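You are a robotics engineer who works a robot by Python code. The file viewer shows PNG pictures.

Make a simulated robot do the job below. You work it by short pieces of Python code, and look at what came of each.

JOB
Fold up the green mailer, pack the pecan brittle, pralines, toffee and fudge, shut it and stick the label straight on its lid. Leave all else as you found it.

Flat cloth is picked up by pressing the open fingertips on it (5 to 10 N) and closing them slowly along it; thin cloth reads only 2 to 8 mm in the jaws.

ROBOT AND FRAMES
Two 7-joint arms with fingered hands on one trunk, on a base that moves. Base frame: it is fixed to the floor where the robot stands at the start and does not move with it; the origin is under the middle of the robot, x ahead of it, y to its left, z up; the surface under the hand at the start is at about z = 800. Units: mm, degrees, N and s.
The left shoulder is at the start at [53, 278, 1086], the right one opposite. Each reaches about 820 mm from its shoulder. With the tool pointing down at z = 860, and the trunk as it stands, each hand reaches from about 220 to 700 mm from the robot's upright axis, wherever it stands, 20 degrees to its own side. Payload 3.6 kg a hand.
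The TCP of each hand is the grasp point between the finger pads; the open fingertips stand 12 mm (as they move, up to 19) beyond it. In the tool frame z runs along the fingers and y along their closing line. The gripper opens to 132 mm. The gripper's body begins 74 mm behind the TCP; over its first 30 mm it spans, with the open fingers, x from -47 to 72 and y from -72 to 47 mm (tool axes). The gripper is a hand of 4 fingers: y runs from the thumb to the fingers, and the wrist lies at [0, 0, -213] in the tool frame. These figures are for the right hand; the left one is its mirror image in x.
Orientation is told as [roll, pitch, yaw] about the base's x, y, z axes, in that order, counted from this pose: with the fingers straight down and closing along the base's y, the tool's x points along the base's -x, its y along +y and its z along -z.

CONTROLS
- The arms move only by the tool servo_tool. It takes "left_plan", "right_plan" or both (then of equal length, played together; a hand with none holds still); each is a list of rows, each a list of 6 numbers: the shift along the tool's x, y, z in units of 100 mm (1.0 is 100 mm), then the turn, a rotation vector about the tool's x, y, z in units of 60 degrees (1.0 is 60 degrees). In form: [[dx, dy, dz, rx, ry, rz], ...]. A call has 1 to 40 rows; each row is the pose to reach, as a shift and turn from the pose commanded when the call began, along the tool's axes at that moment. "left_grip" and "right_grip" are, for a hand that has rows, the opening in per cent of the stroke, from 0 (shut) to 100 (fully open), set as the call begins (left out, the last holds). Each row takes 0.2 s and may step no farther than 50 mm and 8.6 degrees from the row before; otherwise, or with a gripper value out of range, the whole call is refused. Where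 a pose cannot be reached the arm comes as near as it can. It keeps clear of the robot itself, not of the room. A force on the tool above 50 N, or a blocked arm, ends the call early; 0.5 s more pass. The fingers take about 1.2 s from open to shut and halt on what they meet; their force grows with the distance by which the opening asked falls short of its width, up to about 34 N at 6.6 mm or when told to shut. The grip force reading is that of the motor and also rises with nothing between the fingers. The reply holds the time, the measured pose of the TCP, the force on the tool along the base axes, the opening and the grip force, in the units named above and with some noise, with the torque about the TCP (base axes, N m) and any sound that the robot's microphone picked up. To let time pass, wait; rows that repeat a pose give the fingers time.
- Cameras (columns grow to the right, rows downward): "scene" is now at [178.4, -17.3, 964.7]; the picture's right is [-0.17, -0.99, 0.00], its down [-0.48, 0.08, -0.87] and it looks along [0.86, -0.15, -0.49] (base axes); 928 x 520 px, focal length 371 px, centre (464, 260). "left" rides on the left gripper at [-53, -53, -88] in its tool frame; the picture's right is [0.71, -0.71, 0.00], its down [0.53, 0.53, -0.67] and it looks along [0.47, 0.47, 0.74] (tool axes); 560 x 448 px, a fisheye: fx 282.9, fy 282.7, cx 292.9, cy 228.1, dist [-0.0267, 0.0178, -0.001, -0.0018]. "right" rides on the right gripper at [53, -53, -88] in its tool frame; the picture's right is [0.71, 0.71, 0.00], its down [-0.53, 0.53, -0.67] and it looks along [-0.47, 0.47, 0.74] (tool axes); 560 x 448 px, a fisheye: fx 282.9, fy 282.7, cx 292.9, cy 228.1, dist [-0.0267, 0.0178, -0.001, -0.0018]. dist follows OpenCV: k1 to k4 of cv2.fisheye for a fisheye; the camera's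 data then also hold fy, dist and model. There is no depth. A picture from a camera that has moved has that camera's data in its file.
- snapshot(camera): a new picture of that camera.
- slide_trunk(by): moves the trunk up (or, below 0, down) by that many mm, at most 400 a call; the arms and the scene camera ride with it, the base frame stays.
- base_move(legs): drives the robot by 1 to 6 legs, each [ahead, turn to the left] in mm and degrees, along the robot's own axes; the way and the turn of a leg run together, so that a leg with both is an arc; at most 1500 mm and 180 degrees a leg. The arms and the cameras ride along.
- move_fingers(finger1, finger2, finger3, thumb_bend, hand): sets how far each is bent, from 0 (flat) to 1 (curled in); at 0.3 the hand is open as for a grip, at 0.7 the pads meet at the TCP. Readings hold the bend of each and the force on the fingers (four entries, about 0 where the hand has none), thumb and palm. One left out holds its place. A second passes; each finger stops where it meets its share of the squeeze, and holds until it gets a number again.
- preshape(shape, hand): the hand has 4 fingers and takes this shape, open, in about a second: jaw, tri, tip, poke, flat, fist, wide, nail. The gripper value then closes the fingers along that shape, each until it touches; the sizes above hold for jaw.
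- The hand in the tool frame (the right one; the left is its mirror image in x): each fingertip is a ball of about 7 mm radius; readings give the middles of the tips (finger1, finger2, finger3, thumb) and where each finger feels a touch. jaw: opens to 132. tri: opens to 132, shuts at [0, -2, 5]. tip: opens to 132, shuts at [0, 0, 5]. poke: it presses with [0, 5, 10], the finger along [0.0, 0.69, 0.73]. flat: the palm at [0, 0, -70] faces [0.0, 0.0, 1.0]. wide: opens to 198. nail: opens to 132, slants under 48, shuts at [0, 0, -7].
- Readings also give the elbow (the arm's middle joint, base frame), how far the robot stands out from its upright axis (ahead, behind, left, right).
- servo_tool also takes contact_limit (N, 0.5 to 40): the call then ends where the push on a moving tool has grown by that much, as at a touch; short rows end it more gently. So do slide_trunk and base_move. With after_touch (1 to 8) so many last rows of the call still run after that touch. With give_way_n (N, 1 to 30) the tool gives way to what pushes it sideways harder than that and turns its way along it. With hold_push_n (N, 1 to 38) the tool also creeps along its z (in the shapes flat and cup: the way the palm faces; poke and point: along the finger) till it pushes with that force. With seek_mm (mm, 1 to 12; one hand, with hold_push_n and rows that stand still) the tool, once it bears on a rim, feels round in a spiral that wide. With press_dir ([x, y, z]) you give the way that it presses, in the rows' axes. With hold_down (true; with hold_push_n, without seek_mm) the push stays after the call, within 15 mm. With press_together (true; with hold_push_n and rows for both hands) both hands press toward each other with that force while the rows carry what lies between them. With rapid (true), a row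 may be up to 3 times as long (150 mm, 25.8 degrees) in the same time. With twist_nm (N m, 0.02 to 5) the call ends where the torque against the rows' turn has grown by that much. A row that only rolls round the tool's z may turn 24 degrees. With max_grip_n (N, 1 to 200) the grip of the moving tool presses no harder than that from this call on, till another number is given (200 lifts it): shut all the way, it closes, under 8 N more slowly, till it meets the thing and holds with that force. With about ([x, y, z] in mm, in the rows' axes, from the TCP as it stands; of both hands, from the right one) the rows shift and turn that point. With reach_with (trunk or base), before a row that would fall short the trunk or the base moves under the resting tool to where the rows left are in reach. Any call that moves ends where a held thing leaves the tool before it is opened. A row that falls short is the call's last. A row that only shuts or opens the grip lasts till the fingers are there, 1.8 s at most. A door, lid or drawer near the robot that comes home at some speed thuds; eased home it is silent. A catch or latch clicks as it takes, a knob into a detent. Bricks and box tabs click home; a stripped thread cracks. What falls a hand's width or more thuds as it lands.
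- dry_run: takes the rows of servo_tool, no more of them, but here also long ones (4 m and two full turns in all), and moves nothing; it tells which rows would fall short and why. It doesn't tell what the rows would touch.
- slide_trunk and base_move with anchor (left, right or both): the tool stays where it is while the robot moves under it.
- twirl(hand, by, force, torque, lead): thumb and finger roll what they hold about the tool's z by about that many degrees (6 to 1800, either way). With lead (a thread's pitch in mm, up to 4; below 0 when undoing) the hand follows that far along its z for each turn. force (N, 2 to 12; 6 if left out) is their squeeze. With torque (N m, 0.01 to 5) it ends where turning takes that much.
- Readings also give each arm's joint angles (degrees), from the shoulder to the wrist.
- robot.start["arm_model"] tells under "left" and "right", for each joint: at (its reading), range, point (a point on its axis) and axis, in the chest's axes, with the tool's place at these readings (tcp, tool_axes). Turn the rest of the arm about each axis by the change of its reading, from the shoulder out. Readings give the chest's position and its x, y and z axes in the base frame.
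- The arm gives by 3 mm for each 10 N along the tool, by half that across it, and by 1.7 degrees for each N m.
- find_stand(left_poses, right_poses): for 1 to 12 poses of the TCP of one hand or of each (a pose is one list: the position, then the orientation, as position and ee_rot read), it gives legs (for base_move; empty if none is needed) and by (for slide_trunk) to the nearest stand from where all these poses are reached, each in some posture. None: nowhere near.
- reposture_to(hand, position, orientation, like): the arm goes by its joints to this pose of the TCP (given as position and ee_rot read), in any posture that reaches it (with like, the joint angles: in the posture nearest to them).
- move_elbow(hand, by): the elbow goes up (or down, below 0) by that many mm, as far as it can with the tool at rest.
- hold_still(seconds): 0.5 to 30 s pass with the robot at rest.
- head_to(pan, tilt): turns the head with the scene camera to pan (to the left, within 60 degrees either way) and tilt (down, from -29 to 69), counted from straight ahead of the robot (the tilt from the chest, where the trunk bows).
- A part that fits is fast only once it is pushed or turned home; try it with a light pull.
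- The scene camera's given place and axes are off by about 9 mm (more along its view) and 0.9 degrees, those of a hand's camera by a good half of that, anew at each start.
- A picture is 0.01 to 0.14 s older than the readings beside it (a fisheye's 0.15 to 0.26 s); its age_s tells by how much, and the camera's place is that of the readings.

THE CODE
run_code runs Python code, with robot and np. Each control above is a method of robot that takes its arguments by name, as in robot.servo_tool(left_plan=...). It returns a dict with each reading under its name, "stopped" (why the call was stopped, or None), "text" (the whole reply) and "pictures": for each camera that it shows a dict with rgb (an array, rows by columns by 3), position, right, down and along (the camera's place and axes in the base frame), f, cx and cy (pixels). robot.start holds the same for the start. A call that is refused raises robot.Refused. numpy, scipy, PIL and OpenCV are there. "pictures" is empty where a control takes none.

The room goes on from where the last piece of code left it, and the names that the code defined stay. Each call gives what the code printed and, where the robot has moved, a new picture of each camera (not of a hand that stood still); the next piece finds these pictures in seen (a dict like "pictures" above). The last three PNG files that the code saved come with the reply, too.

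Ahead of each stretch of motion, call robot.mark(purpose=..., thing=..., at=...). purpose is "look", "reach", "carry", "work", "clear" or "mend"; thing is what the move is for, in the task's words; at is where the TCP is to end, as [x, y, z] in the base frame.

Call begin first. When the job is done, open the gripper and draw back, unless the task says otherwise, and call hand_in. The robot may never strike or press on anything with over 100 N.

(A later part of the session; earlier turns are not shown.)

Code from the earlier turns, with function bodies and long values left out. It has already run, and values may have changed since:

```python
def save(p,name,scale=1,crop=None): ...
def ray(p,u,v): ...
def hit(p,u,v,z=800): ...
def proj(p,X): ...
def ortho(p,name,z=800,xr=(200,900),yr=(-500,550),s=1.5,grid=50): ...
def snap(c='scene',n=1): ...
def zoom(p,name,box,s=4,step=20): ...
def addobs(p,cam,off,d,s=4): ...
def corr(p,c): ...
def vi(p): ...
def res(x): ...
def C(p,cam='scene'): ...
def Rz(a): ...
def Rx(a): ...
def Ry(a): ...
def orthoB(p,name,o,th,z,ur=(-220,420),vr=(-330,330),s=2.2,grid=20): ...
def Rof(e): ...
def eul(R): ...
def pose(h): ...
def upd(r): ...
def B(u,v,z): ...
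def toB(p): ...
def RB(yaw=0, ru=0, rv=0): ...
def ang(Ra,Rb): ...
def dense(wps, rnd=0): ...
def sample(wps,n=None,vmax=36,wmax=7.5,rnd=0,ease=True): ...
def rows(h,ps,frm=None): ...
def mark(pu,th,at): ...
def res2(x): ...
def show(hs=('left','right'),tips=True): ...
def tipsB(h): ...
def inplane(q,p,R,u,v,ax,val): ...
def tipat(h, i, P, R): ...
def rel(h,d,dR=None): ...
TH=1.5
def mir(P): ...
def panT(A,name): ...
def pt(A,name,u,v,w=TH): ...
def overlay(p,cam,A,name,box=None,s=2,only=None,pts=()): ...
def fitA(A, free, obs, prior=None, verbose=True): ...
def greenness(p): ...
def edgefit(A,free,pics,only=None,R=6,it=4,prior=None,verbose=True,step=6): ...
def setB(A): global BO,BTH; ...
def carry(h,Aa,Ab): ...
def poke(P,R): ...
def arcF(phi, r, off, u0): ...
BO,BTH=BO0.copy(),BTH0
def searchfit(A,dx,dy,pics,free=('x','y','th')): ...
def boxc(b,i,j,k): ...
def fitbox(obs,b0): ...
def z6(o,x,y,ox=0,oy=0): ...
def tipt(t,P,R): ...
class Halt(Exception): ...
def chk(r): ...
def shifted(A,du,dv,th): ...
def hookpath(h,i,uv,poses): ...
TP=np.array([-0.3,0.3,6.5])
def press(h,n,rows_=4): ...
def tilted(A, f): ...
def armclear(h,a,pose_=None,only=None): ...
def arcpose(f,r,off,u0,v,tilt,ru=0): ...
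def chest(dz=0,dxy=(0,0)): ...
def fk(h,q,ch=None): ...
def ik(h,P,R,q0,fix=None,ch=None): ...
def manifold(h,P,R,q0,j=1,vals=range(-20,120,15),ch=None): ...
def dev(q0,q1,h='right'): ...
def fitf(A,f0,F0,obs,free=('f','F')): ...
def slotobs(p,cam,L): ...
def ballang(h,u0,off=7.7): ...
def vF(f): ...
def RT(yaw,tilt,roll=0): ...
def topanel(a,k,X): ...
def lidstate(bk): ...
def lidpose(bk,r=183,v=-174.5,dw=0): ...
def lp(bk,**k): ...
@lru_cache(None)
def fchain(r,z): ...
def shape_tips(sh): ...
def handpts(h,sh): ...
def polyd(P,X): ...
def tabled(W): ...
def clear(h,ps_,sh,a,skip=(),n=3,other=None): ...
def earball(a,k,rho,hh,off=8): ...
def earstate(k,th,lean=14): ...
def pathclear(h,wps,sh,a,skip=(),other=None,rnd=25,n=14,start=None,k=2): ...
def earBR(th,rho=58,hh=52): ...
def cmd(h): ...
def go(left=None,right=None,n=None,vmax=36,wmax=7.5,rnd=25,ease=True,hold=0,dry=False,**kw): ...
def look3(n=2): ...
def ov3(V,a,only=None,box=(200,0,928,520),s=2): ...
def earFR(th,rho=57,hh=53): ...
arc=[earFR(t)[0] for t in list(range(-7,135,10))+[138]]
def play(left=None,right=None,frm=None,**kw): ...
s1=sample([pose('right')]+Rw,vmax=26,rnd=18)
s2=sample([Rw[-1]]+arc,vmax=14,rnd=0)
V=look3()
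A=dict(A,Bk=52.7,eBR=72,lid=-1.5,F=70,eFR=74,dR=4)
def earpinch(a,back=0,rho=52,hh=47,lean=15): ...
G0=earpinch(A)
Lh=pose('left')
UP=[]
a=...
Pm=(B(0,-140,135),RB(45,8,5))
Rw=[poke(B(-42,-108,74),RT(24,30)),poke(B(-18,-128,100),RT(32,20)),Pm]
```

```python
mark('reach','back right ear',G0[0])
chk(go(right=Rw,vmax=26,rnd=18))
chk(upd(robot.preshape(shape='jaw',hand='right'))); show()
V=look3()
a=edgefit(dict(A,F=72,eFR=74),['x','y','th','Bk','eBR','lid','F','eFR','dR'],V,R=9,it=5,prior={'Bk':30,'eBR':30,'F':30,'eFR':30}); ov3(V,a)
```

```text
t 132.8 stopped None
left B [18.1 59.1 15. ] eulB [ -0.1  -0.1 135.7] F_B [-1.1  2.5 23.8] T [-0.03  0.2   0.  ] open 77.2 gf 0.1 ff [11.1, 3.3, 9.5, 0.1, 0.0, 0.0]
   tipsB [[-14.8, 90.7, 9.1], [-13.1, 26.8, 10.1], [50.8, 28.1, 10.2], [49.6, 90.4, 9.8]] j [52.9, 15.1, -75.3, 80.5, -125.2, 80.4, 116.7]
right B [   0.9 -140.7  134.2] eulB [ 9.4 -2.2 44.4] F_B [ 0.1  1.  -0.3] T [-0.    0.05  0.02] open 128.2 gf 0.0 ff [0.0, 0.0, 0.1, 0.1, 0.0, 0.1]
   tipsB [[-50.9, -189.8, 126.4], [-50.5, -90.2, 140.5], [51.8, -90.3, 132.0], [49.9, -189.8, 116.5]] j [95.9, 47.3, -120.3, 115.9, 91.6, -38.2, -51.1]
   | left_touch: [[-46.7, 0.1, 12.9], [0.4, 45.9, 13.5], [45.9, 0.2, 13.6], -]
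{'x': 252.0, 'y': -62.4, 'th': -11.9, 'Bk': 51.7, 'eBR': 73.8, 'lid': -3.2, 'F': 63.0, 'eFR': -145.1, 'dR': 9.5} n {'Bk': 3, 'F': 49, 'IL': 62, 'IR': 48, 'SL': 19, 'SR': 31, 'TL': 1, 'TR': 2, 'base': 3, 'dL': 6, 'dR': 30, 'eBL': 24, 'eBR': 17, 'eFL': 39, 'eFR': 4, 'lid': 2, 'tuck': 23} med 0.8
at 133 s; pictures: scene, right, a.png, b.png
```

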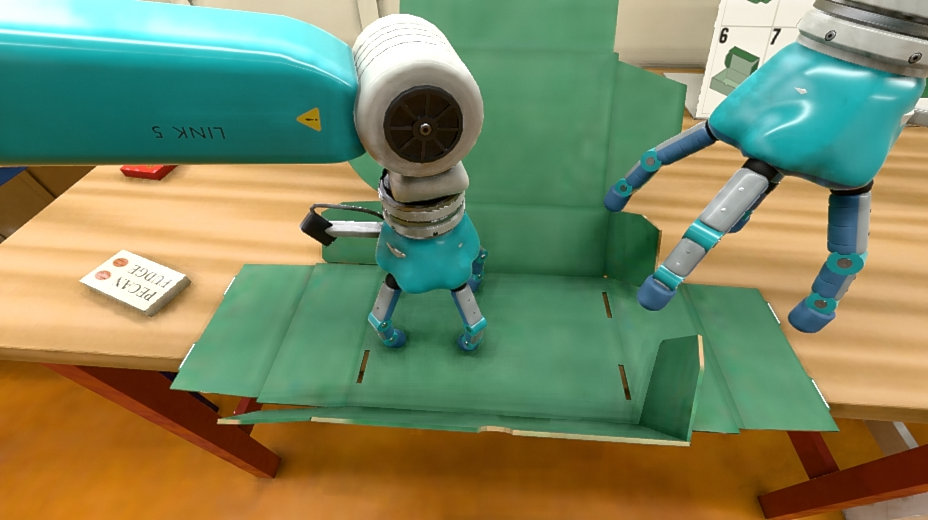

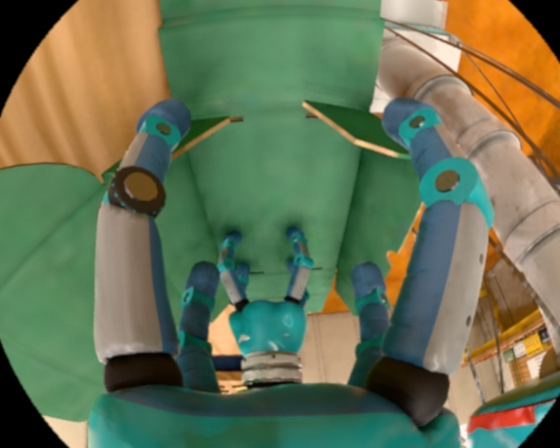

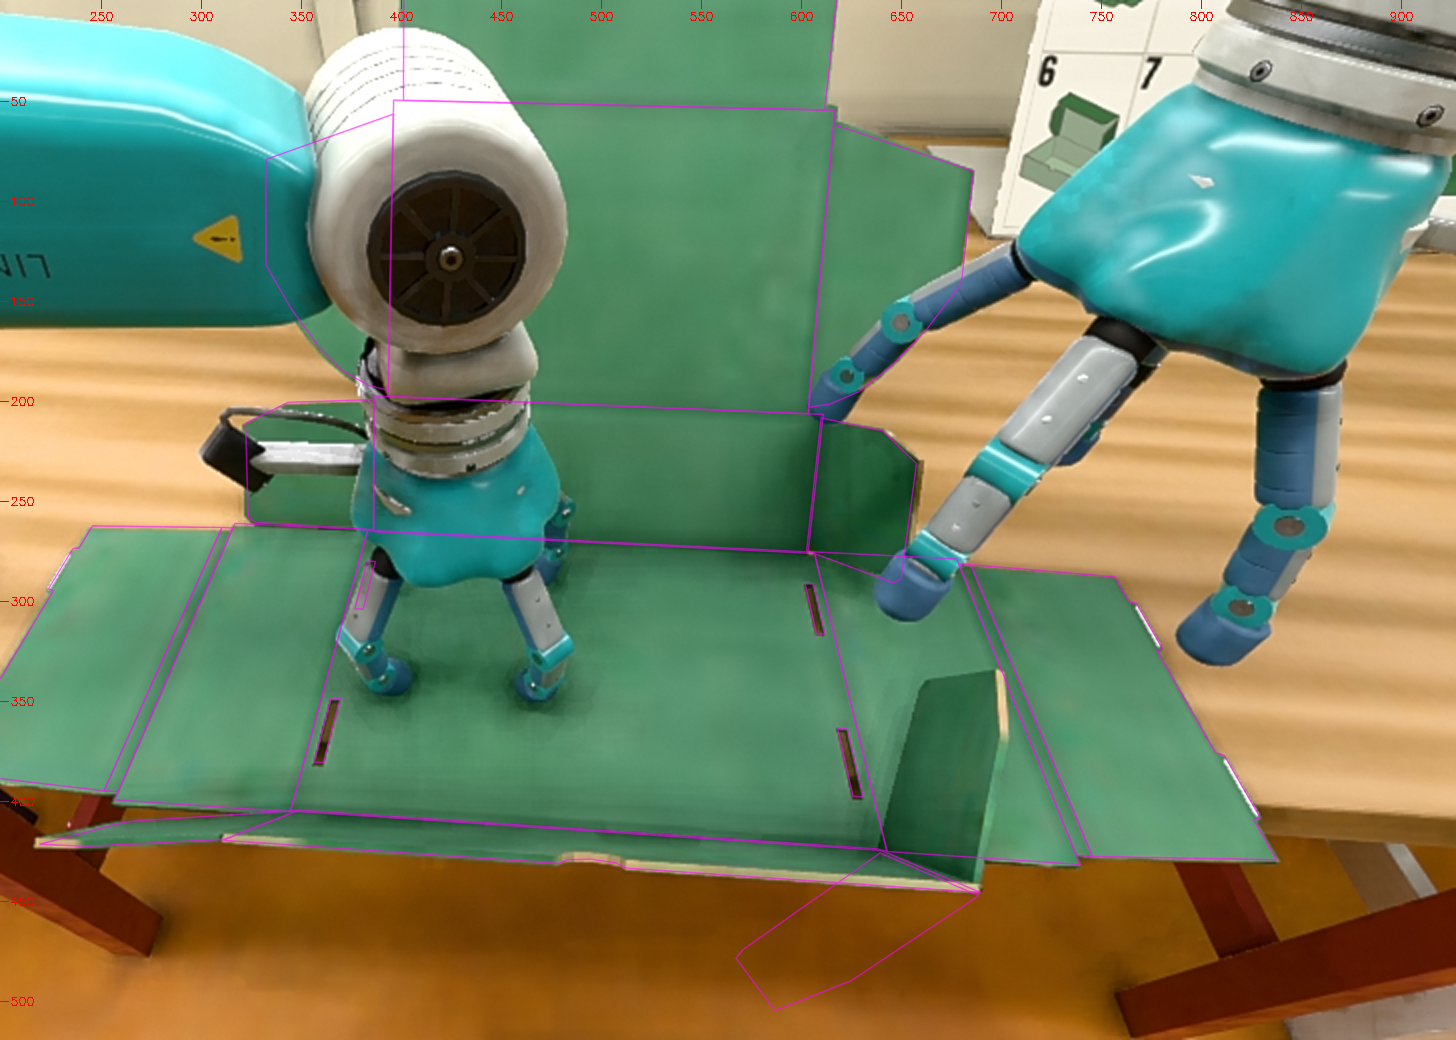

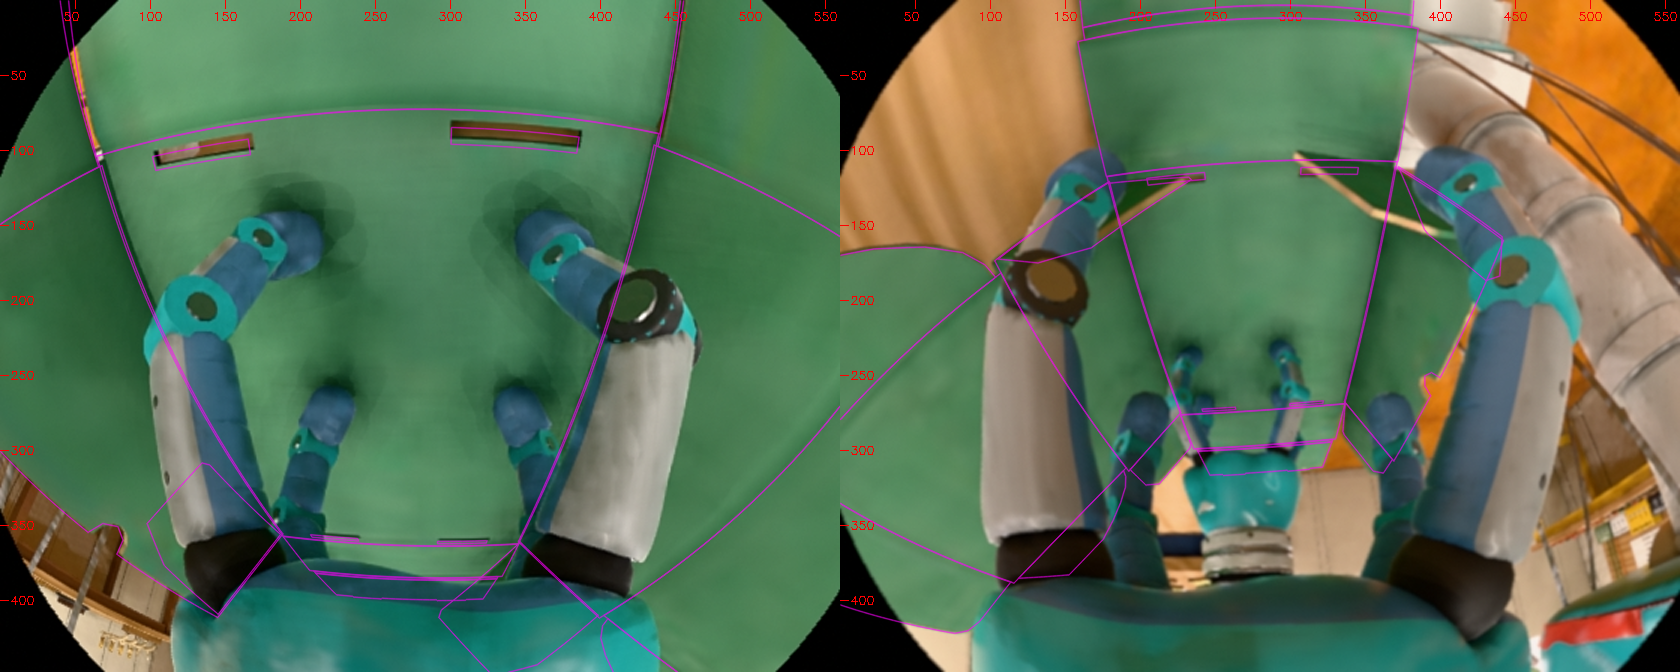

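```python
A=dict(A,x=251.5,y=-62.0,th=-11.85,Bk=52.2,eBR=73,F=63.5,eFR=74,lid=-2,dR=7); setB(A)
G0=earpinch(A)
Rw=[earpinch(A,62),G0]
pathclear('right',Rw,40,A,n=8,k=2,rnd=30)
mark('reach','back right ear',G0[0])
chk(go(right=Rw,vmax=24,rnd=30,right_grip=26)); show(('right',))
r=upd(robot.servo_tool(right_plan=[[0,0,0,0,0,0]],right_grip=0,max_grip_n=200)); show(('right',))
```

```text
0 [  17. -141.  133.] [(32.7, 'eBR', 'tip3'), (52.5, 'eFR', 'tip0')]
  1 [  34. -141.  133.] [(25.8, 'eBR', 'tip3'), (65.3, 'eFR', 'tip0')]
  2 [  51. -142.  132.] [(26.4, 'eBR', 'tip3'), (59.4, 'dR', 'f3l1')]
  3 [  67. -143.  131.] [(29.1, 'eBR', 'tip3'), (42.5, 'dR', 'f3l1')]
  4 [  82. -143.  126.] [(25.3, 'dR', 'f3l1'), (29.8, 'eBR', 'tip3')]
  5 [  87. -142.  109.] [(9.8, 'dR', 'f3l1'), (22.0, 'eBR', 'tip3')]
  6 [  80. -140.   91.] [(5.1, 'dR', 'f3l1'), (15.6, 'eBR', 'tip3')]
  7 [  72. -139.   73.] [(7.3, 'dR', 'f3l0'), (15.6, 'eBR', 'tip3')]
t 134.9 stopped None
right B [  70.4 -138.2   71.1] eulB [22.4  7.5 62.3] F_B [-0.7 -0.1 -0.8] T [ 0.    0.   -0.01] open 30.8 gf 0.0 ff [1.9, 0.9, 1.2, 0.0, 0.0, 0.0]
   tipsB [[65.9, -147.2, 72.2], [62.3, -132.2, 75.4], [74.4, -128.9, 68.7], [82.5, -145.4, 64.1]] j [79.0, 33.3, -108.1, 71.5, 121.3, -64.5, -107.4]
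   | left_touch: [[-46.6, -0.2, 12.4], [-0.8, 46.5, 12.6], [46.2, 0.0, 12.7], -] | right_touch: [[7.4, 4.3, 0.1], [3.7, 6.1, -0.3], [-5.6, -4.1, 0.7], -]
t 136.9 stopped None
right B [  70.6 -137.7   70.5] eulB [22.6  7.4 62.3] F_B [-1.1  1.3  0.5] T [ 0.16  0.06 -0.08] open 5.1 gf 33.9 ff [31.2, 34.1, 29.6, 0.0, 33.7, 0.2]
   tipsB [[64.9, -143.3, 67.2], [63.3, -133.3, 67.8], [73.0, -130.0, 65.8], [75.2, -140.6, 64.0]] j [78.9, 33.4, -108.0, 71.5, 121.4, -64.4, -107.6]
   | left_mean force: [0.78, 1.62, 23.53] | left_touch: [[-46.0, -1.7, 13.3], [0.4, 45.5, 13.3], [46.0, -1.7, 12.6], -] | right_mean force: [-0.05, 0.2, -0.01] | right_touch: [[5.0, 1.2, 7.6], [2.4, 5.5, 7.9], [-6.4, -3.0, 7.8], [-2.1, -3.6, 4.1]]
at 137 s; pictures: scene, right
```

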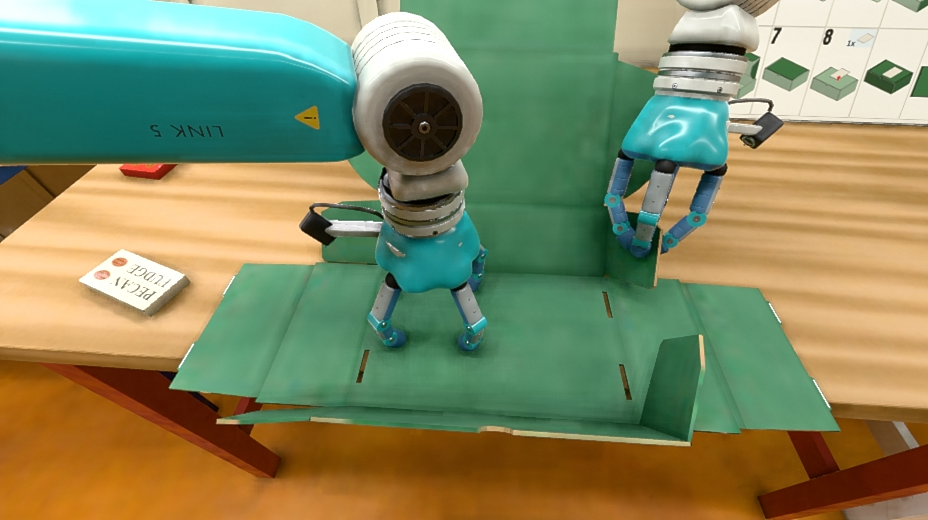

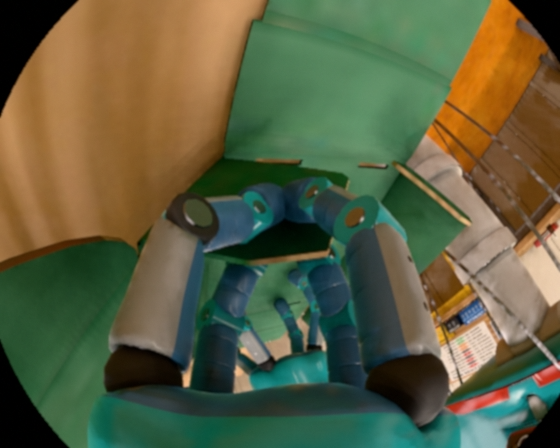

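```python
UP=[earpinch(dict(A,Bk=52.2+f*(89.5-52.2),eBR=73+f*37)) for f in np.linspace(0,1,9)[1:]]
mark('work','stand the back wall upright by its ear',UP[-1][0])
chk(go(right=UP,vmax=10,wmax=6,rnd=0)); show(tips=False)
def pressdown(h,n,rows_=4):
    d=pose(h)[1].T@np.array([0,0,-1.])
    return chk(upd(robot.servo_tool(**{h+'_plan':[[0,0,0,0,0,0]]*rows_},hold_push_n=n,hold_down=True,press_dir=[round(float(x),4) for x in d])))
pressdown('right',15,6); show()
V=look3()
a=edgefit(dict(A,Bk=90,eBR=110,lid=-2),['x','y','th','Bk','lid','F','dR','dL'],V,R=7,it=5,prior={'Bk':30,'F':30}); ov3(V,a)
```

```text
t 139.7 stopped None
left B [17.8 58.8 15.5] eulB [ -0.1   0.1 135.8] F_B [ 0.5  1.7 23. ] T [-0.23  0.18  0.01] open 77.3 gf 0.0 ff [8.6, 6.0, 8.9, 0.0, 0.1, 0.0]
right B [  31.6 -104.8   53.2] eulB [-10.6 -10.1  25.9] F_B [-0.3  1.8  0.5] T [0.02 0.11 0.14] open 5.3 gf 34.0 ff [38.6, 35.2, 34.8, 0.1, 32.3, 0.1]
   | left_touch: [[-45.7, -0.1, 11.9], [-0.9, 46.6, 12.6], [46.8, 0.1, 13.8], -] | right_touch: [[4.8, 2.6, 8.7], [2.9, 4.9, 6.1], [-6.0, -3.3, 8.5], [-1.1, -3.8, 2.6]]
t 141.3 stopped None
left B [16.3 59.5 15.3] eulB [ -0.1  -0.1 135.8] F_B [-0.7  3.2 24.7] T [ 0.    0.24 -0.03] open 77.1 gf 0.0 ff [11.8, 4.7, 8.3, 0.0, 0.1, 0.0]
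   tipsB [[-15.2, 90.1, 10.7], [-14.8, 27.2, 10.4], [48.9, 26.9, 11.1], [47.8, 90.8, 10.1]] j [53.3, 15.4, -75.1, 81.2, -125.0, 81.0, 117.1]
right B [  27.7 -101.6   46.6] eulB [-10.5 -10.8  26. ] F_B [-7.   2.6 13.2] T [ 0.17 -0.29  0.03] open 5.3 gf 33.6 ff [35.2, 39.9, 40.5, 0.0, 46.9, 0.1]
   tipsB [[22.4, -104.5, 40.5], [27.2, -95.5, 40.0], [34.5, -98.1, 44.3], [30.5, -106.8, 44.3]] j [92.7, 22.5, -126.6, 105.7, 60.2, -48.3, 6.8]
   | left_mean force: [1.84, 1.36, 23.2] | left_touch: [[-44.8, 0.6, 12.5], [0.8, 46.2, 13.9], [47.5, 0.3, 13.3], -] | right_mean force: [-5.0, 3.26, 10.75] | right_touch: [[4.9, 3.9, 8.2], [2.5, 4.9, 9.3], [-4.8, -2.9, 7.9], [-1.9, -4.5, 3.3]]
{'x': 251.0, 'y': -62.2, 'th': -11.8, 'Bk': 89.5, 'lid': -0.4, 'F': 63.9, 'dR': -5.8, 'dL': 8.2} n {'Bk': 6, 'F': 59, 'IL': 44, 'IR': 47, 'SL': 19, 'SR': 17, 'TL': 2, 'TR': 2, 'base': 3, 'dL': 21, 'dR': 14, 'eBL': 5, 'eBR': 10, 'eFL': 50, 'eFR': 16, 'lid': 1, 'tuck': 1} med 0.56
at 141 s; pictures: scene, right, a.png, b.png
```

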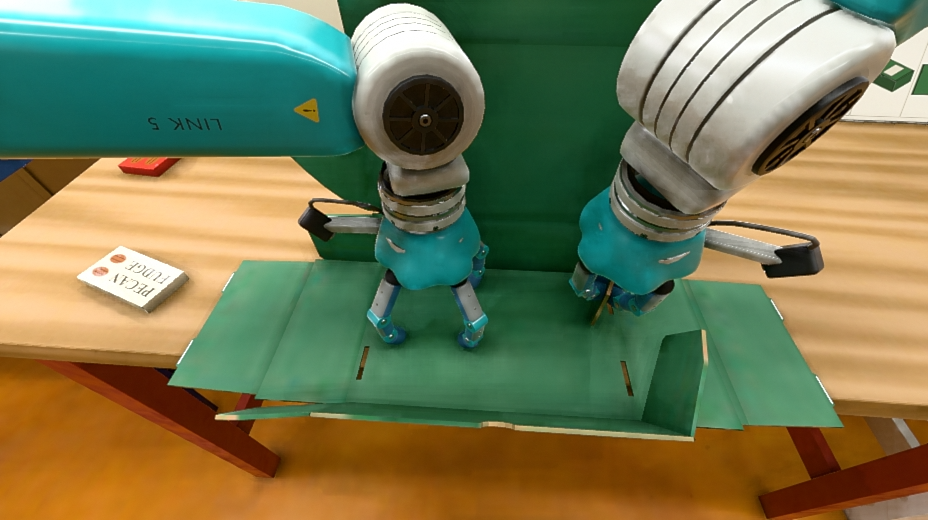

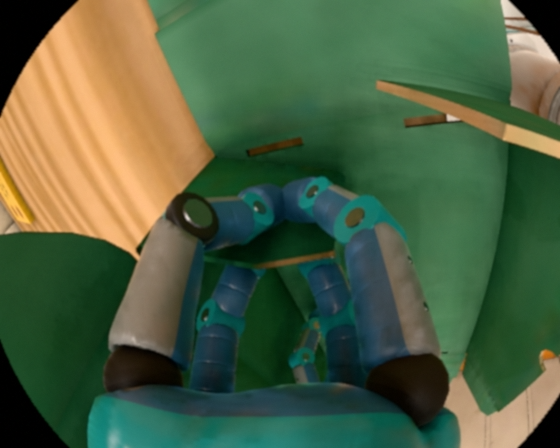

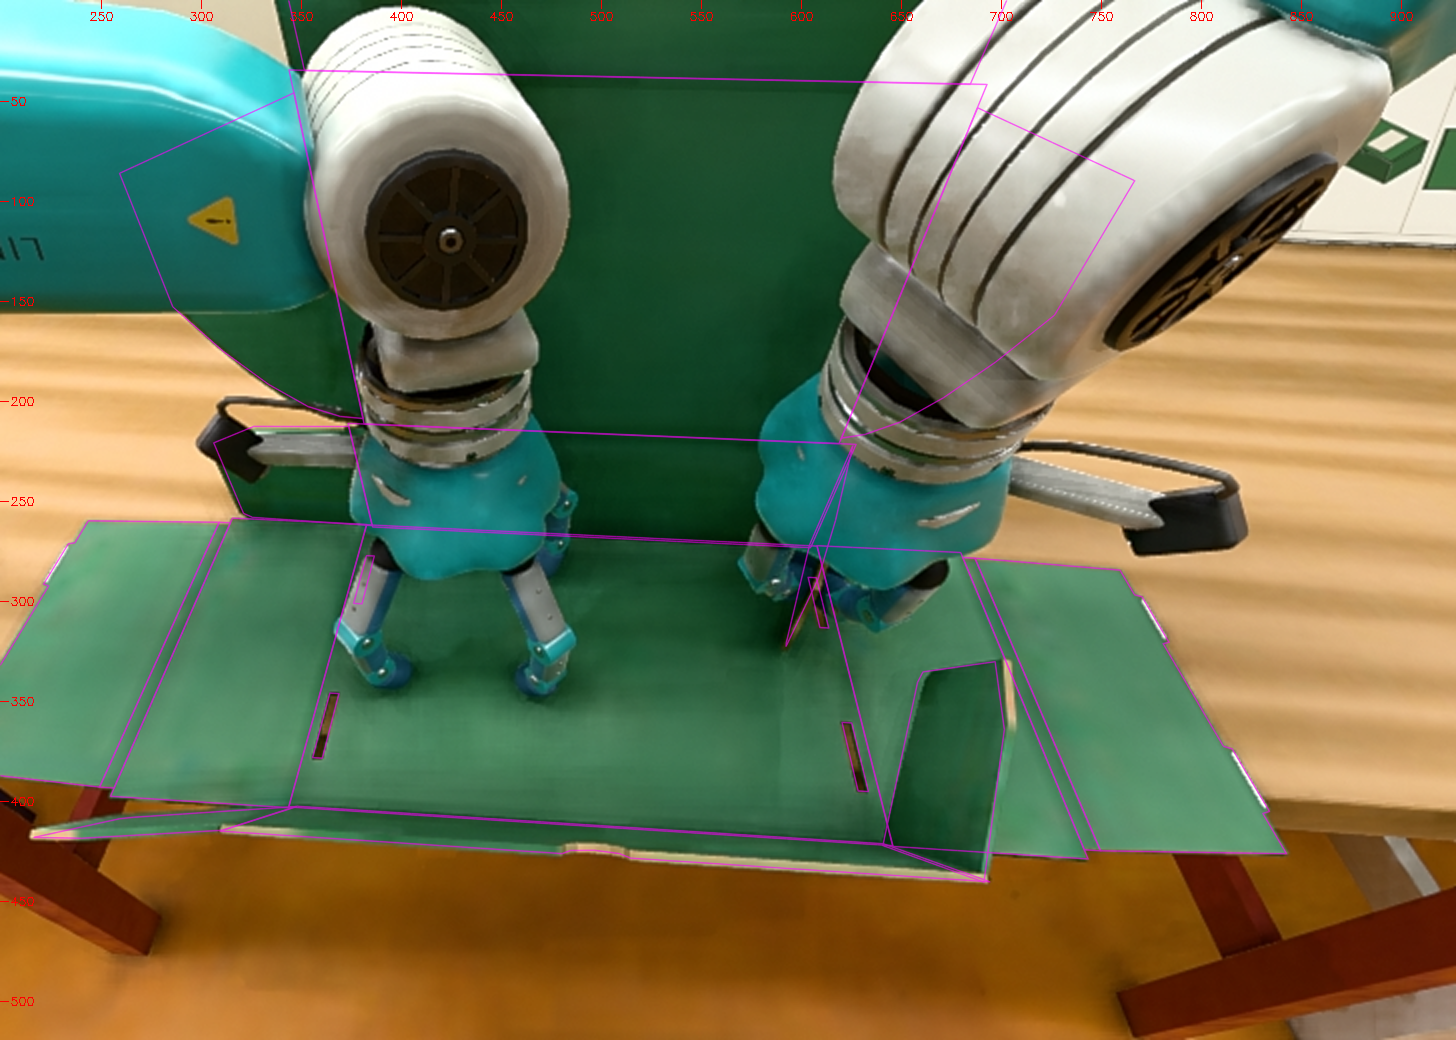

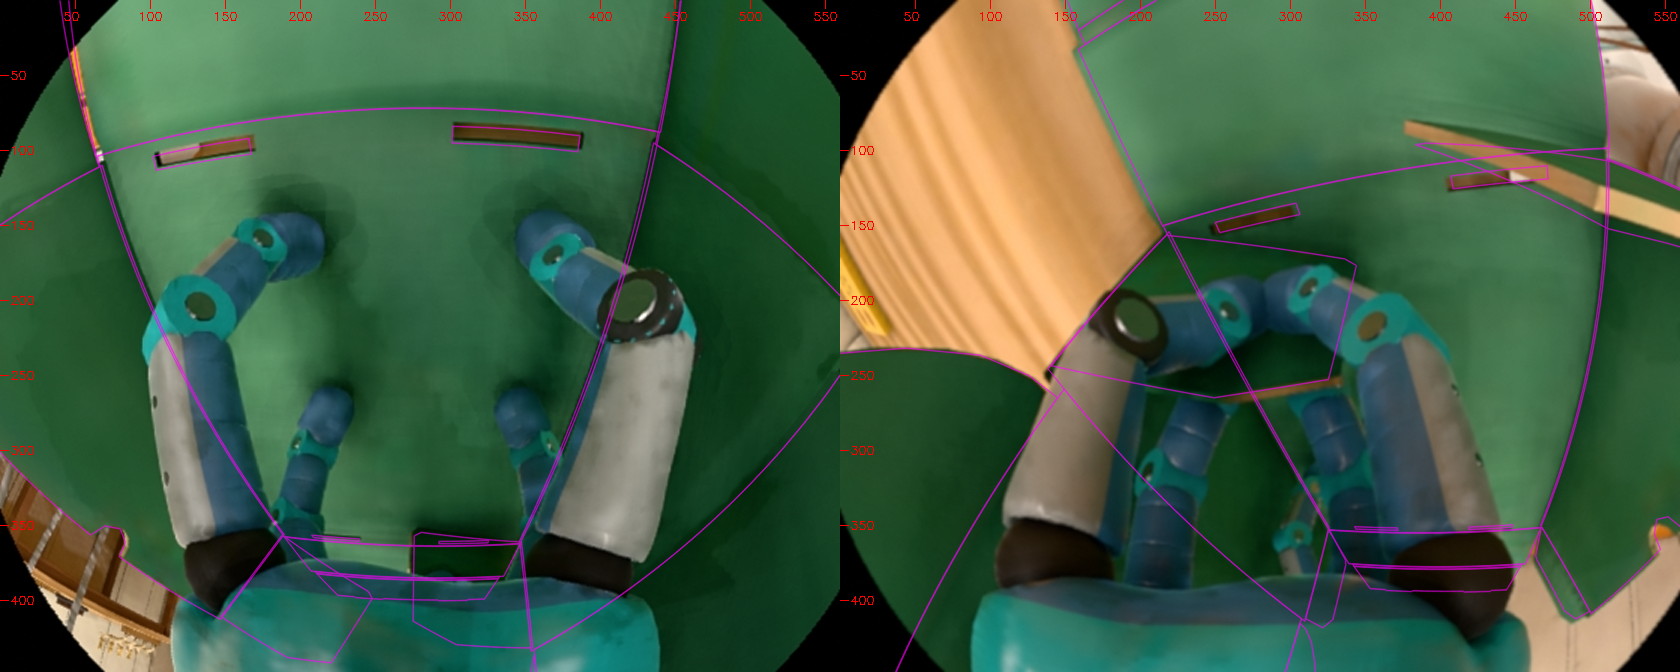

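```python
A=dict(A,x=251.2,y=-62.2,th=-11.8,Bk=90,eBR=110,F=64,eFR=71,lid=0,dR=6,dL=3,eBL=-1,eFL=-7); setB(A)
Rh=('right',pose('right'),0)
def earBL(th,rho=58,hh=52):
    a=dict(A,eBL=th); yaw=np.interp(th,[0,60,140],[15,0,-45]); tilt=np.interp(th,[0,60,140],[60,55,42])
    return poke(earball(a,'eBL',rho,hh),RT(180-yaw,tilt)),a
def earFL(th,rho=57,hh=53):
    a=dict(A,eFL=th,F=np.interp(th,[-7,15,50,90,140],[A['F'],84,86,78,65])); yaw=np.interp(th,[0,60,140],[-18,0,25]); tilt=np.interp(th,[0,60,140],[45,42,32])
    a['eBL']=74
    return poke(earball(a,'eFL',rho,hh),RT(180-yaw,tilt)),a
for th in (-10,0,20,40,60,90,120,137):
    ps_,a=earBL(th); print(th,toB(ps_[0]+ps_[1]@TP).round(0),clear('left',ps_,'poke',a,skip=[('tip3','eBL'),('f3','eBL')],other=Rh,n=3))
for th in (-19,-7,20,40,60,90,120,137):
    ps_,a=earFL(th); print(th,toB(ps_[0]+ps_[1]@TP).round(0),clear('left',ps_,'poke',a,skip=[('tip3','eFL'),('f3','eFL')],other=Rh,n=3))
print('R vs front ear',[clear('right',pose('right'),0,dict(A,F=f),skip=[('','eBR')],n=1) for f in (64,80,90)])
Lw=[(B(14,62,45),RB(135)),(B(5,160,60),RT(145,15)),(B(20,262,62),RT(155,40))]
pathclear('left',Lw,58,A,n=8,other=Rh,rnd=18)
Lw2=[poke(B(70,232,52),RT(163,56)),poke(B(106,208,52),RT(165,60)),earBL(-11)[0]]
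pathclear('left',Lw2,'poke',A,n=8,start=Lw[-1],rnd=18)
print(go(left=Lw+Lw2+[earBL(t)[0] for t in range(0,138,15)],dry=True))
```

```text
-10 [ 98. 179.  53.] [(11.3, 'eBL', 'tip0'), (18.6, 'dL', 'f1l1'), (36.5, 'table', 'cam')]
0 [ 88. 181.  53.] [(11.6, 'eBL', 'tip0'), (12.2, 'dL', 'f1l1'), (36.5, 'table', 'cam')]
20 [ 68. 181.  53.] [(6.7, 'dL', 'f1l1'), (13.3, 'eBL', 'f0l2'), (40.0, 'table', 'cam')]
40 [ 49. 173.  53.] [(15.9, 'eBL', 'f0l2'), (18.9, 'dL', 'f1l1'), (42.5, 'IL', 'cam')]
60 [ 34. 159.  53.] [(19.6, 'eBL', 'f0l2'), (33.3, 'dL', 'palm'), (43.6, 'SL', 'f3l2')]
90 [ 22. 131.  53.] [(18.4, 'eBL', 'f1l2'), (27.4, 'dL', 'f2l1'), (40.2, 'Bk', 'f2l2')]
120 [ 26. 101.  53.] [(16.9, 'eBL', 'f1l2'), (18.0, 'eFL', 'cam'), (19.2, 'dL', 'f2l1')]
137 [35. 86. 53.] [(14.8, 'dL', 'f2l1'), (16.0, 'eBL', 'f2l2'), (17.0, 'F', 'cam')]
-19 [-127.  175.   37.] [(12.5, 'eFL', 'f1l2'), (39.8, 'F', 'f1l2'), (49.7, 'SL', 'f2l2')]
-7 [-117.  179.   42.] [(12.7, 'eFL', 'tip2'), (44.1, 'F', 'f1l2'), (46.8, 'SL', 'tip3')]
20 [-74. 180.  55.] [(13.3, 'eFL', 'f2l2'), (46.1, 'SL', 'tip3'), (48.1, 'F', 'f1l2')]
40 [-54. 172.  56.] [(15.0, 'eFL', 'f2l2'), (47.4, 'SL', 'tip3'), (49.4, 'F', 'f1l2')]
60 [-41. 159.  58.] [(17.3, 'eFL', 'f1l2'), (32.2, 'eBL', 'f2l2'), (46.8, 'F', 'f0l2')]
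90 [-36. 131.  64.] [(17.0, 'eBL', 'f2l1'), (18.5, 'eFL', 'f1l2'), (34.1, 'F', 'f0l1')]
120 [-48. 102.  69.] [(15.2, 'eFL', 'f0l2'), (24.7, 'F', 'f0l1'), (38.5, 'eBL', 'f2l1')]
137 [-61.  87.  67.] [(11.6, 'eFL', 'f0l2'), (21.0, 'F', 'f0l1'), (42.7, 'dL', 'wrist')]
R vs front ear [[(20.9, 'lid', 'f2l1')], [(20.9, 'lid', 'f2l1')], [(20.9, 'lid', 'f2l1')]]
  0 [14. 69. 44.] [(0.8, 'tuck', 'wrist'), (7.1, 'lid', 'wrist')]
  1 [ 11. 100.  51.] [(-6.8, 'tuck', 'wrist'), (2.7, 'lid', 'wrist')]
  2 [  8. 131.  55.] [(8.6, 'tuck', 'wrist'), (9.3, 'dL', 'body')]
  3 [  6. 161.  60.] [(4.0, 'dL', 'body'), (15.7, 'eBL', 'f2l1')]
  4 [  9. 187.  61.] [(9.9, 'dL', 'f2l1'), (12.1, 'eBL', 'f2l1')]
  5 [ 13. 212.  61.] [(10.8, 'eBL', 'f2l2'), (26.7, 'IL', 'tip3')]
  6 [ 16. 237.  62.] [(17.5, 'eBL', 'f2l2'), (23.3, 'IL', 'tip3')]
  7 [ 20. 262.  62.] [(20.3, 'IL', 'tip3'), (22.1, 'table', 'tip3')]
  0 [ 31. 257.  61.] [(47.4, 'IL', 'tip3'), (49.2, 'table', 'tip3')]
  1 [ 43. 251.  59.] [(46.3, 'IL', 'tip3'), (47.9, 'eBL', 'f2l2')]
  2 [ 54. 246.  58.] [(44.4, 'eBL', 'tip3'), (45.1, 'IL', 'tip3')]
  3 [ 67. 239.  56.] [(32.5, 'eBL', 'tip3'), (43.8, 'IL', 'f3l2')]
  4 [ 82. 230.  55.] [(19.5, 'eBL', 'tip3'), (41.9, 'table', 'cam')]
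  5 [ 98. 219.  55.] [(14.1, 'eBL', 'tip3'), (38.1, 'table', 'cam')]
  6 [104. 203.  55.] [(13.5, 'eBL', 'tip3'), (32.1, 'dL', 'f1l1')]
  7 [101. 184.  56.] [(8.3, 'eBL', 'f0l2'), (19.3, 'dL', 'f1l1')]
every row is in reach
left fingertips at the last pose, as now bent (base frame): [[264.0, -5.0, 854.0], [318.0, -11.0, 885.0], [341.0, 41.0, 855.0], [285.0, 46.0, 824.0]]
at 141 s; pictures: scene
```

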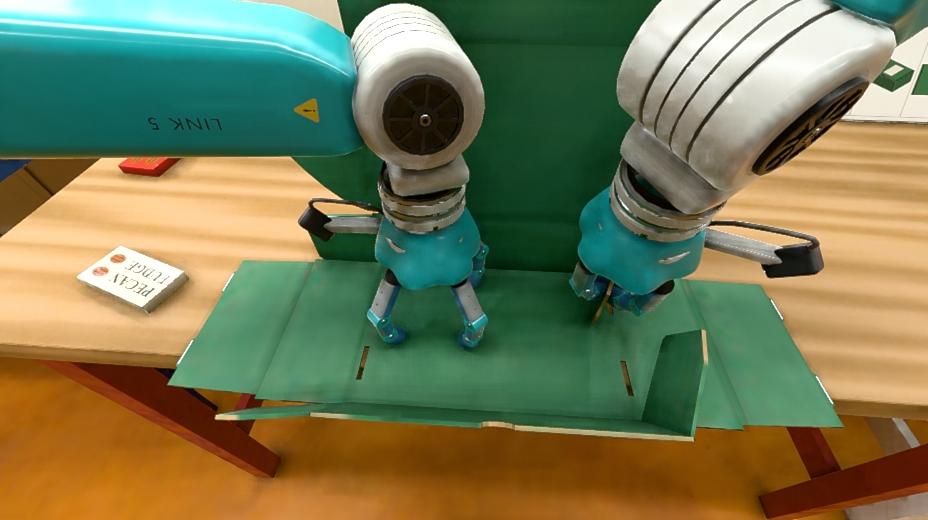

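```python
Lw=[(B(12,60,40),RB(135,0,-3)),(B(-4,150,55),RB(148,-14,-5)),(B(14,266,62),RT(162,42))]
pathclear('left',Lw,58,A,n=8,other=Rh,rnd=16,k=1)
mark('reach','back left ear',earBL(-11)[0][0])
chk(go(left=Lw,rnd=16,vmax=34))
chk(upd(robot.preshape(shape='poke',hand='left'))); show()
V=look3()
a=edgefit(A,['x','y','th','Bk','lid','F','dL','eBL','eFL'],V,R=7,it=5); ov3(V,a,box=(0,0,928,520),s=1.6); print(toB([a['x'],a['y'],800]))
```

```text
0 [ 9. 75. 42.] [(19.2, 'tuck', 'wrist')]
  1 [  3. 109.  48.] [(24.0, 'lid', 'f2l1')]
  2 [ -2. 143.  54.] [(27.0, 'dL', 'f2l1')]
  3 [ -1. 171.  56.] [(19.5, 'dL', 'f2l1')]
  4 [  3. 195.  58.] [(19.8, 'eBL', 'f2l1')]
  5 [  7. 218.  59.] [(18.8, 'eBL', 'f2l2')]
  6 [ 10. 242.  61.] [(21.4, 'IL', 'tip3')]
  7 [ 14. 266.  62.] [(20.0, 'IL', 'tip3')]
t 146.0 stopped None
left B [ 14.8 266.6  65. ] eulB [ 41.5   0.  161.8] F_B [0.1 0.8 0.8] T [-0.01 -0.02  0.01] open 0.1 gf 0.1 ff [0.0, 0.1, 0.0, 0.1, 0.1, 0.0]
   tipsB [[3.4, 288.3, 83.7], [15.8, 269.8, 94.6], [36.0, 276.4, 82.0], [12.9, 261.2, 64.6]] j [34.2, 50.4, -50.0, 82.2, -76.0, 73.0, 87.5]
right B [  30.5 -103.9   47.8] eulB [-10.6 -10.8  26. ] F_B [-5.1  1.2 15.1] T [ 0.19 -0.22  0.05] open 5.5 gf 33.4 ff [38.6, 41.8, 42.4, 0.0, 47.8, 0.0]
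   tipsB [[25.2, -106.8, 41.7], [30.0, -97.8, 41.2], [37.2, -100.4, 45.5], [33.2, -109.1, 45.5]] j [92.8, 22.6, -126.6, 105.6, 60.3, -48.3, 6.6]
   | right_touch: [[4.8, 3.4, 8.6], [2.9, 5.6, 8.9], [-5.1, -3.4, 7.0], [-2.1, -3.6, 2.7]]
{'x': 252.1, 'y': -63.7, 'th': -11.1, 'Bk': 90.9, 'lid': 0.3, 'F': 64.0, 'dL': 3.3, 'eBL': 1.2, 'eFL': -3.9} n {'Bk': 6, 'F': 40, 'IL': 93, 'IR': 48, 'SL': 15, 'SR': 30, 'TL': 1, 'TR': 2, 'base': 4, 'dL': 43, 'dR': 13, 'eBL': 26, 'eBR': 10, 'eFL': 68, 'eFR': 24, 'lid': 3, 'tuck': 4} med 0.6
[ 1.16 -1.32  0.  ]
at 146 s; pictures: scene, left, a.png, b.png
```

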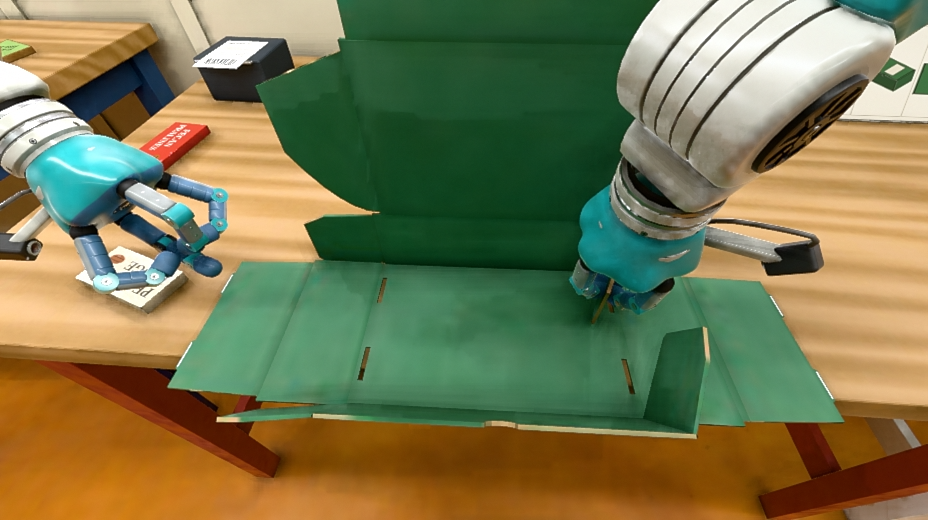

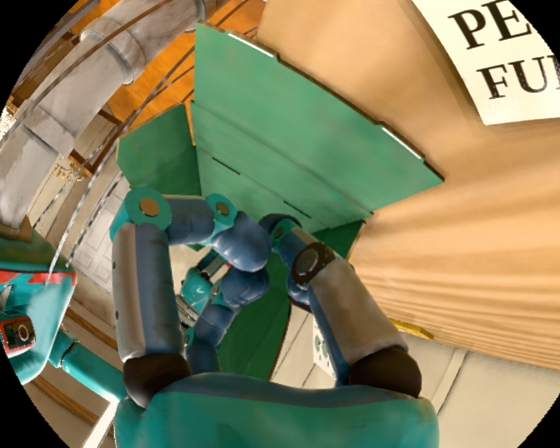

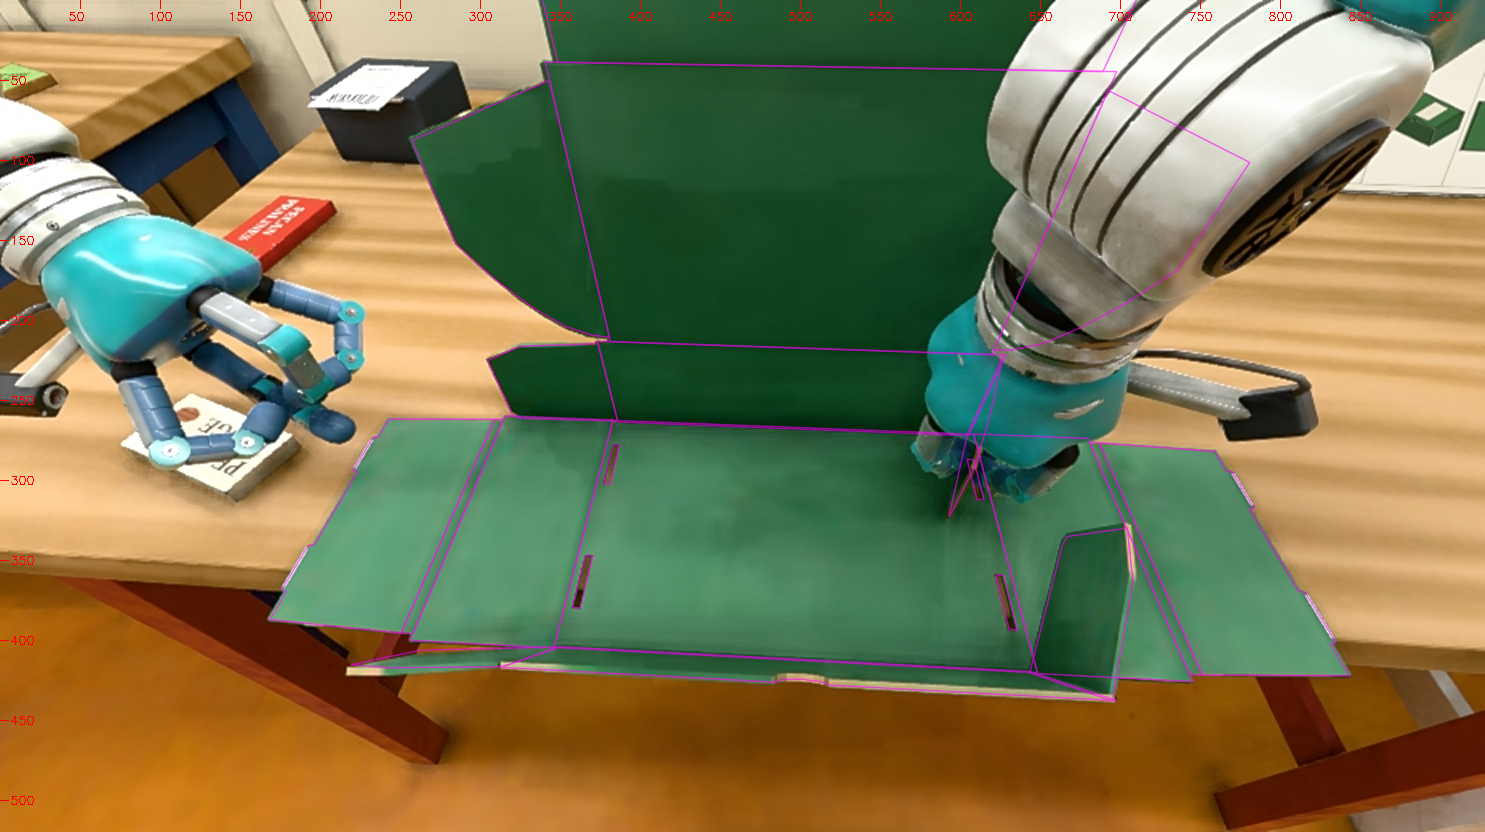

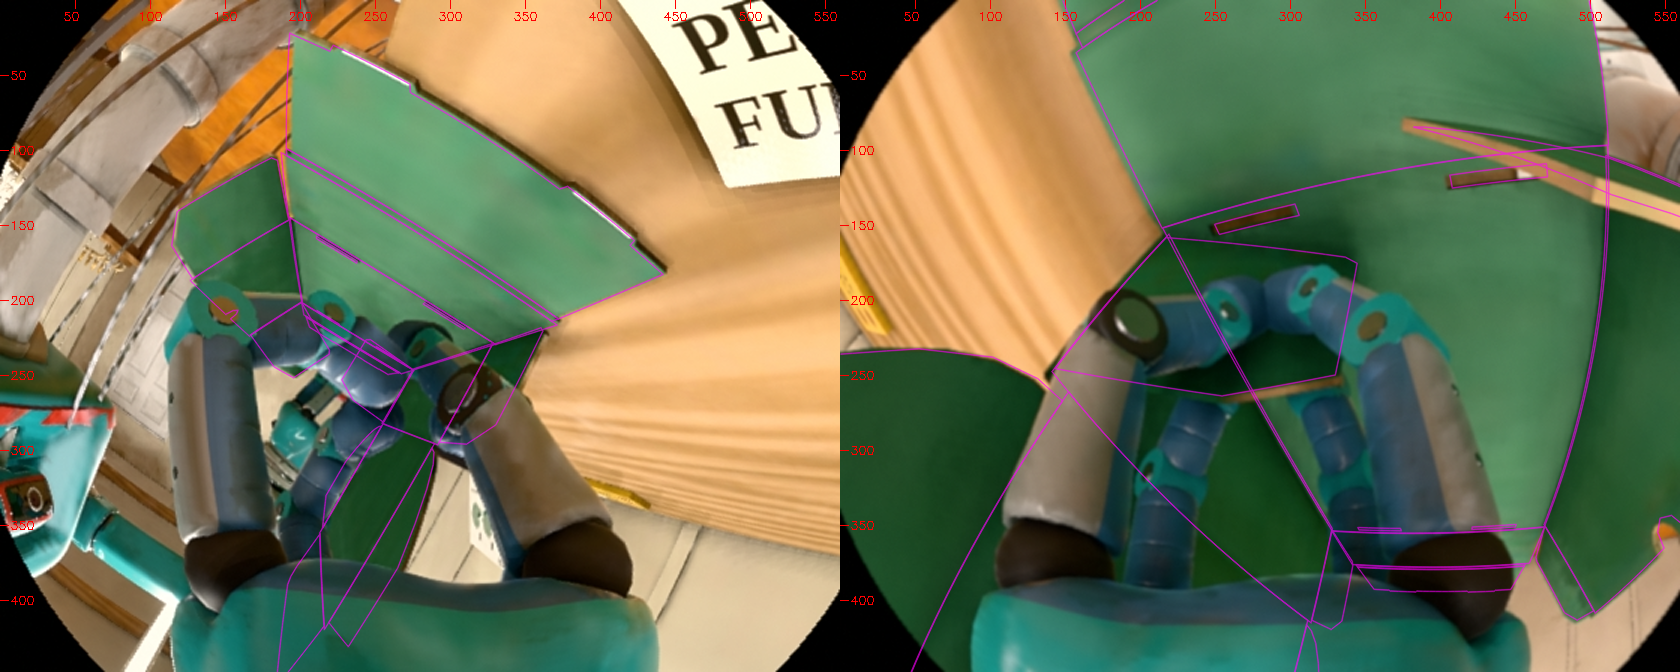

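```python
A=dict(A,x=a['x'],y=a['y'],th=a['th'],Bk=90.6,eBL=1,eFL=-4); setB(A)
Rh=('right',pose('right'),0)
Lw2=[poke(B(70,232,54),RT(163,54)),poke(B(104,208,53),RT(165,60)),earBL(-10)[0]]
arc=[earBL(t)[0] for t in list(range(0,131,10))+[137]]
s1=sample([cmd('left')]+Lw2,vmax=26,rnd=18); s2=sample([Lw2[-1]]+arc,vmax=14,rnd=0)
mark('work','fold the back left ear in',arc[-1][0])
chk(play(left=s1+s2+[s2[-1]]*2)); show()
V=look3()
a=edgefit(dict(A,eBL=137),['x','y','th','Bk','lid','F','dL','eFL'],V,R=7,it=5); ov3(V,a,box=(0,0,928,520),s=1.6); print(toB([a['x'],a['y'],800]))
```

```text
t 151.0 stopped None
left B [32.6 89.8 56. ] eulB [  42.4   -0.2 -136.7] F_B [-1.   0.7 -0.3] T [-0.01  0.01 -0.01] open 0.1 gf 0.1 ff [0.0, 0.0, 0.0, 0.0, 0.6, 0.1]
   tipsB [[5.9, 89.8, 76.6], [29.3, 93.4, 89.1], [33.4, 116.6, 75.9], [36.2, 86.3, 53.3]] j [8.4, 17.2, -36.0, 108.7, -155.2, 62.0, 172.2]
right B [  29.6 -102.4   47.3] eulB [-10.7 -10.9  25.1] F_B [-1.4 -0.6 16.9] T [ 0.22 -0.19  0.01] open 5.5 gf 34.5 ff [38.5, 45.4, 39.0, 0.1, 48.2, 0.0]
   tipsB [[24.2, -105.2, 41.2], [29.1, -96.4, 40.7], [36.4, -99.1, 45.0], [32.2, -107.7, 45.0]] j [92.7, 22.7, -126.6, 105.4, 60.3, -48.3, 6.6]
   | left_mean force: [-0.92, 0.62, -0.21] | left_touch: [-, -, -, [0.7, 5.6, 9.1]] | right_mean force: [-2.96, 0.6, 14.7] | right_touch: [[5.2, 2.6, 7.4], [2.8, 5.2, 9.2], [-4.9, -3.1, 8.1], [-2.5, -4.8, 3.3]]
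{'x': 251.8, 'y': -66.2, 'th': -10.5, 'Bk': 89.3, 'lid': 2.8, 'F': 63.8, 'dL': 5.6, 'eFL': -4.5} n {'Bk': 14, 'F': 37, 'IL': 51, 'IR': 58, 'SL': 29, 'SR': 27, 'TL': 6, 'TR': 2, 'base': 3, 'dL': 25, 'dR': 20, 'eBL': 7, 'eBR': 13, 'eFL': 45, 'eFR': 11, 'lid': 1, 'tuck': 3} med 0.7
[ 0.21 -2.44  0.  ]
at 151 s; pictures: scene, left, a.png, b.png
```

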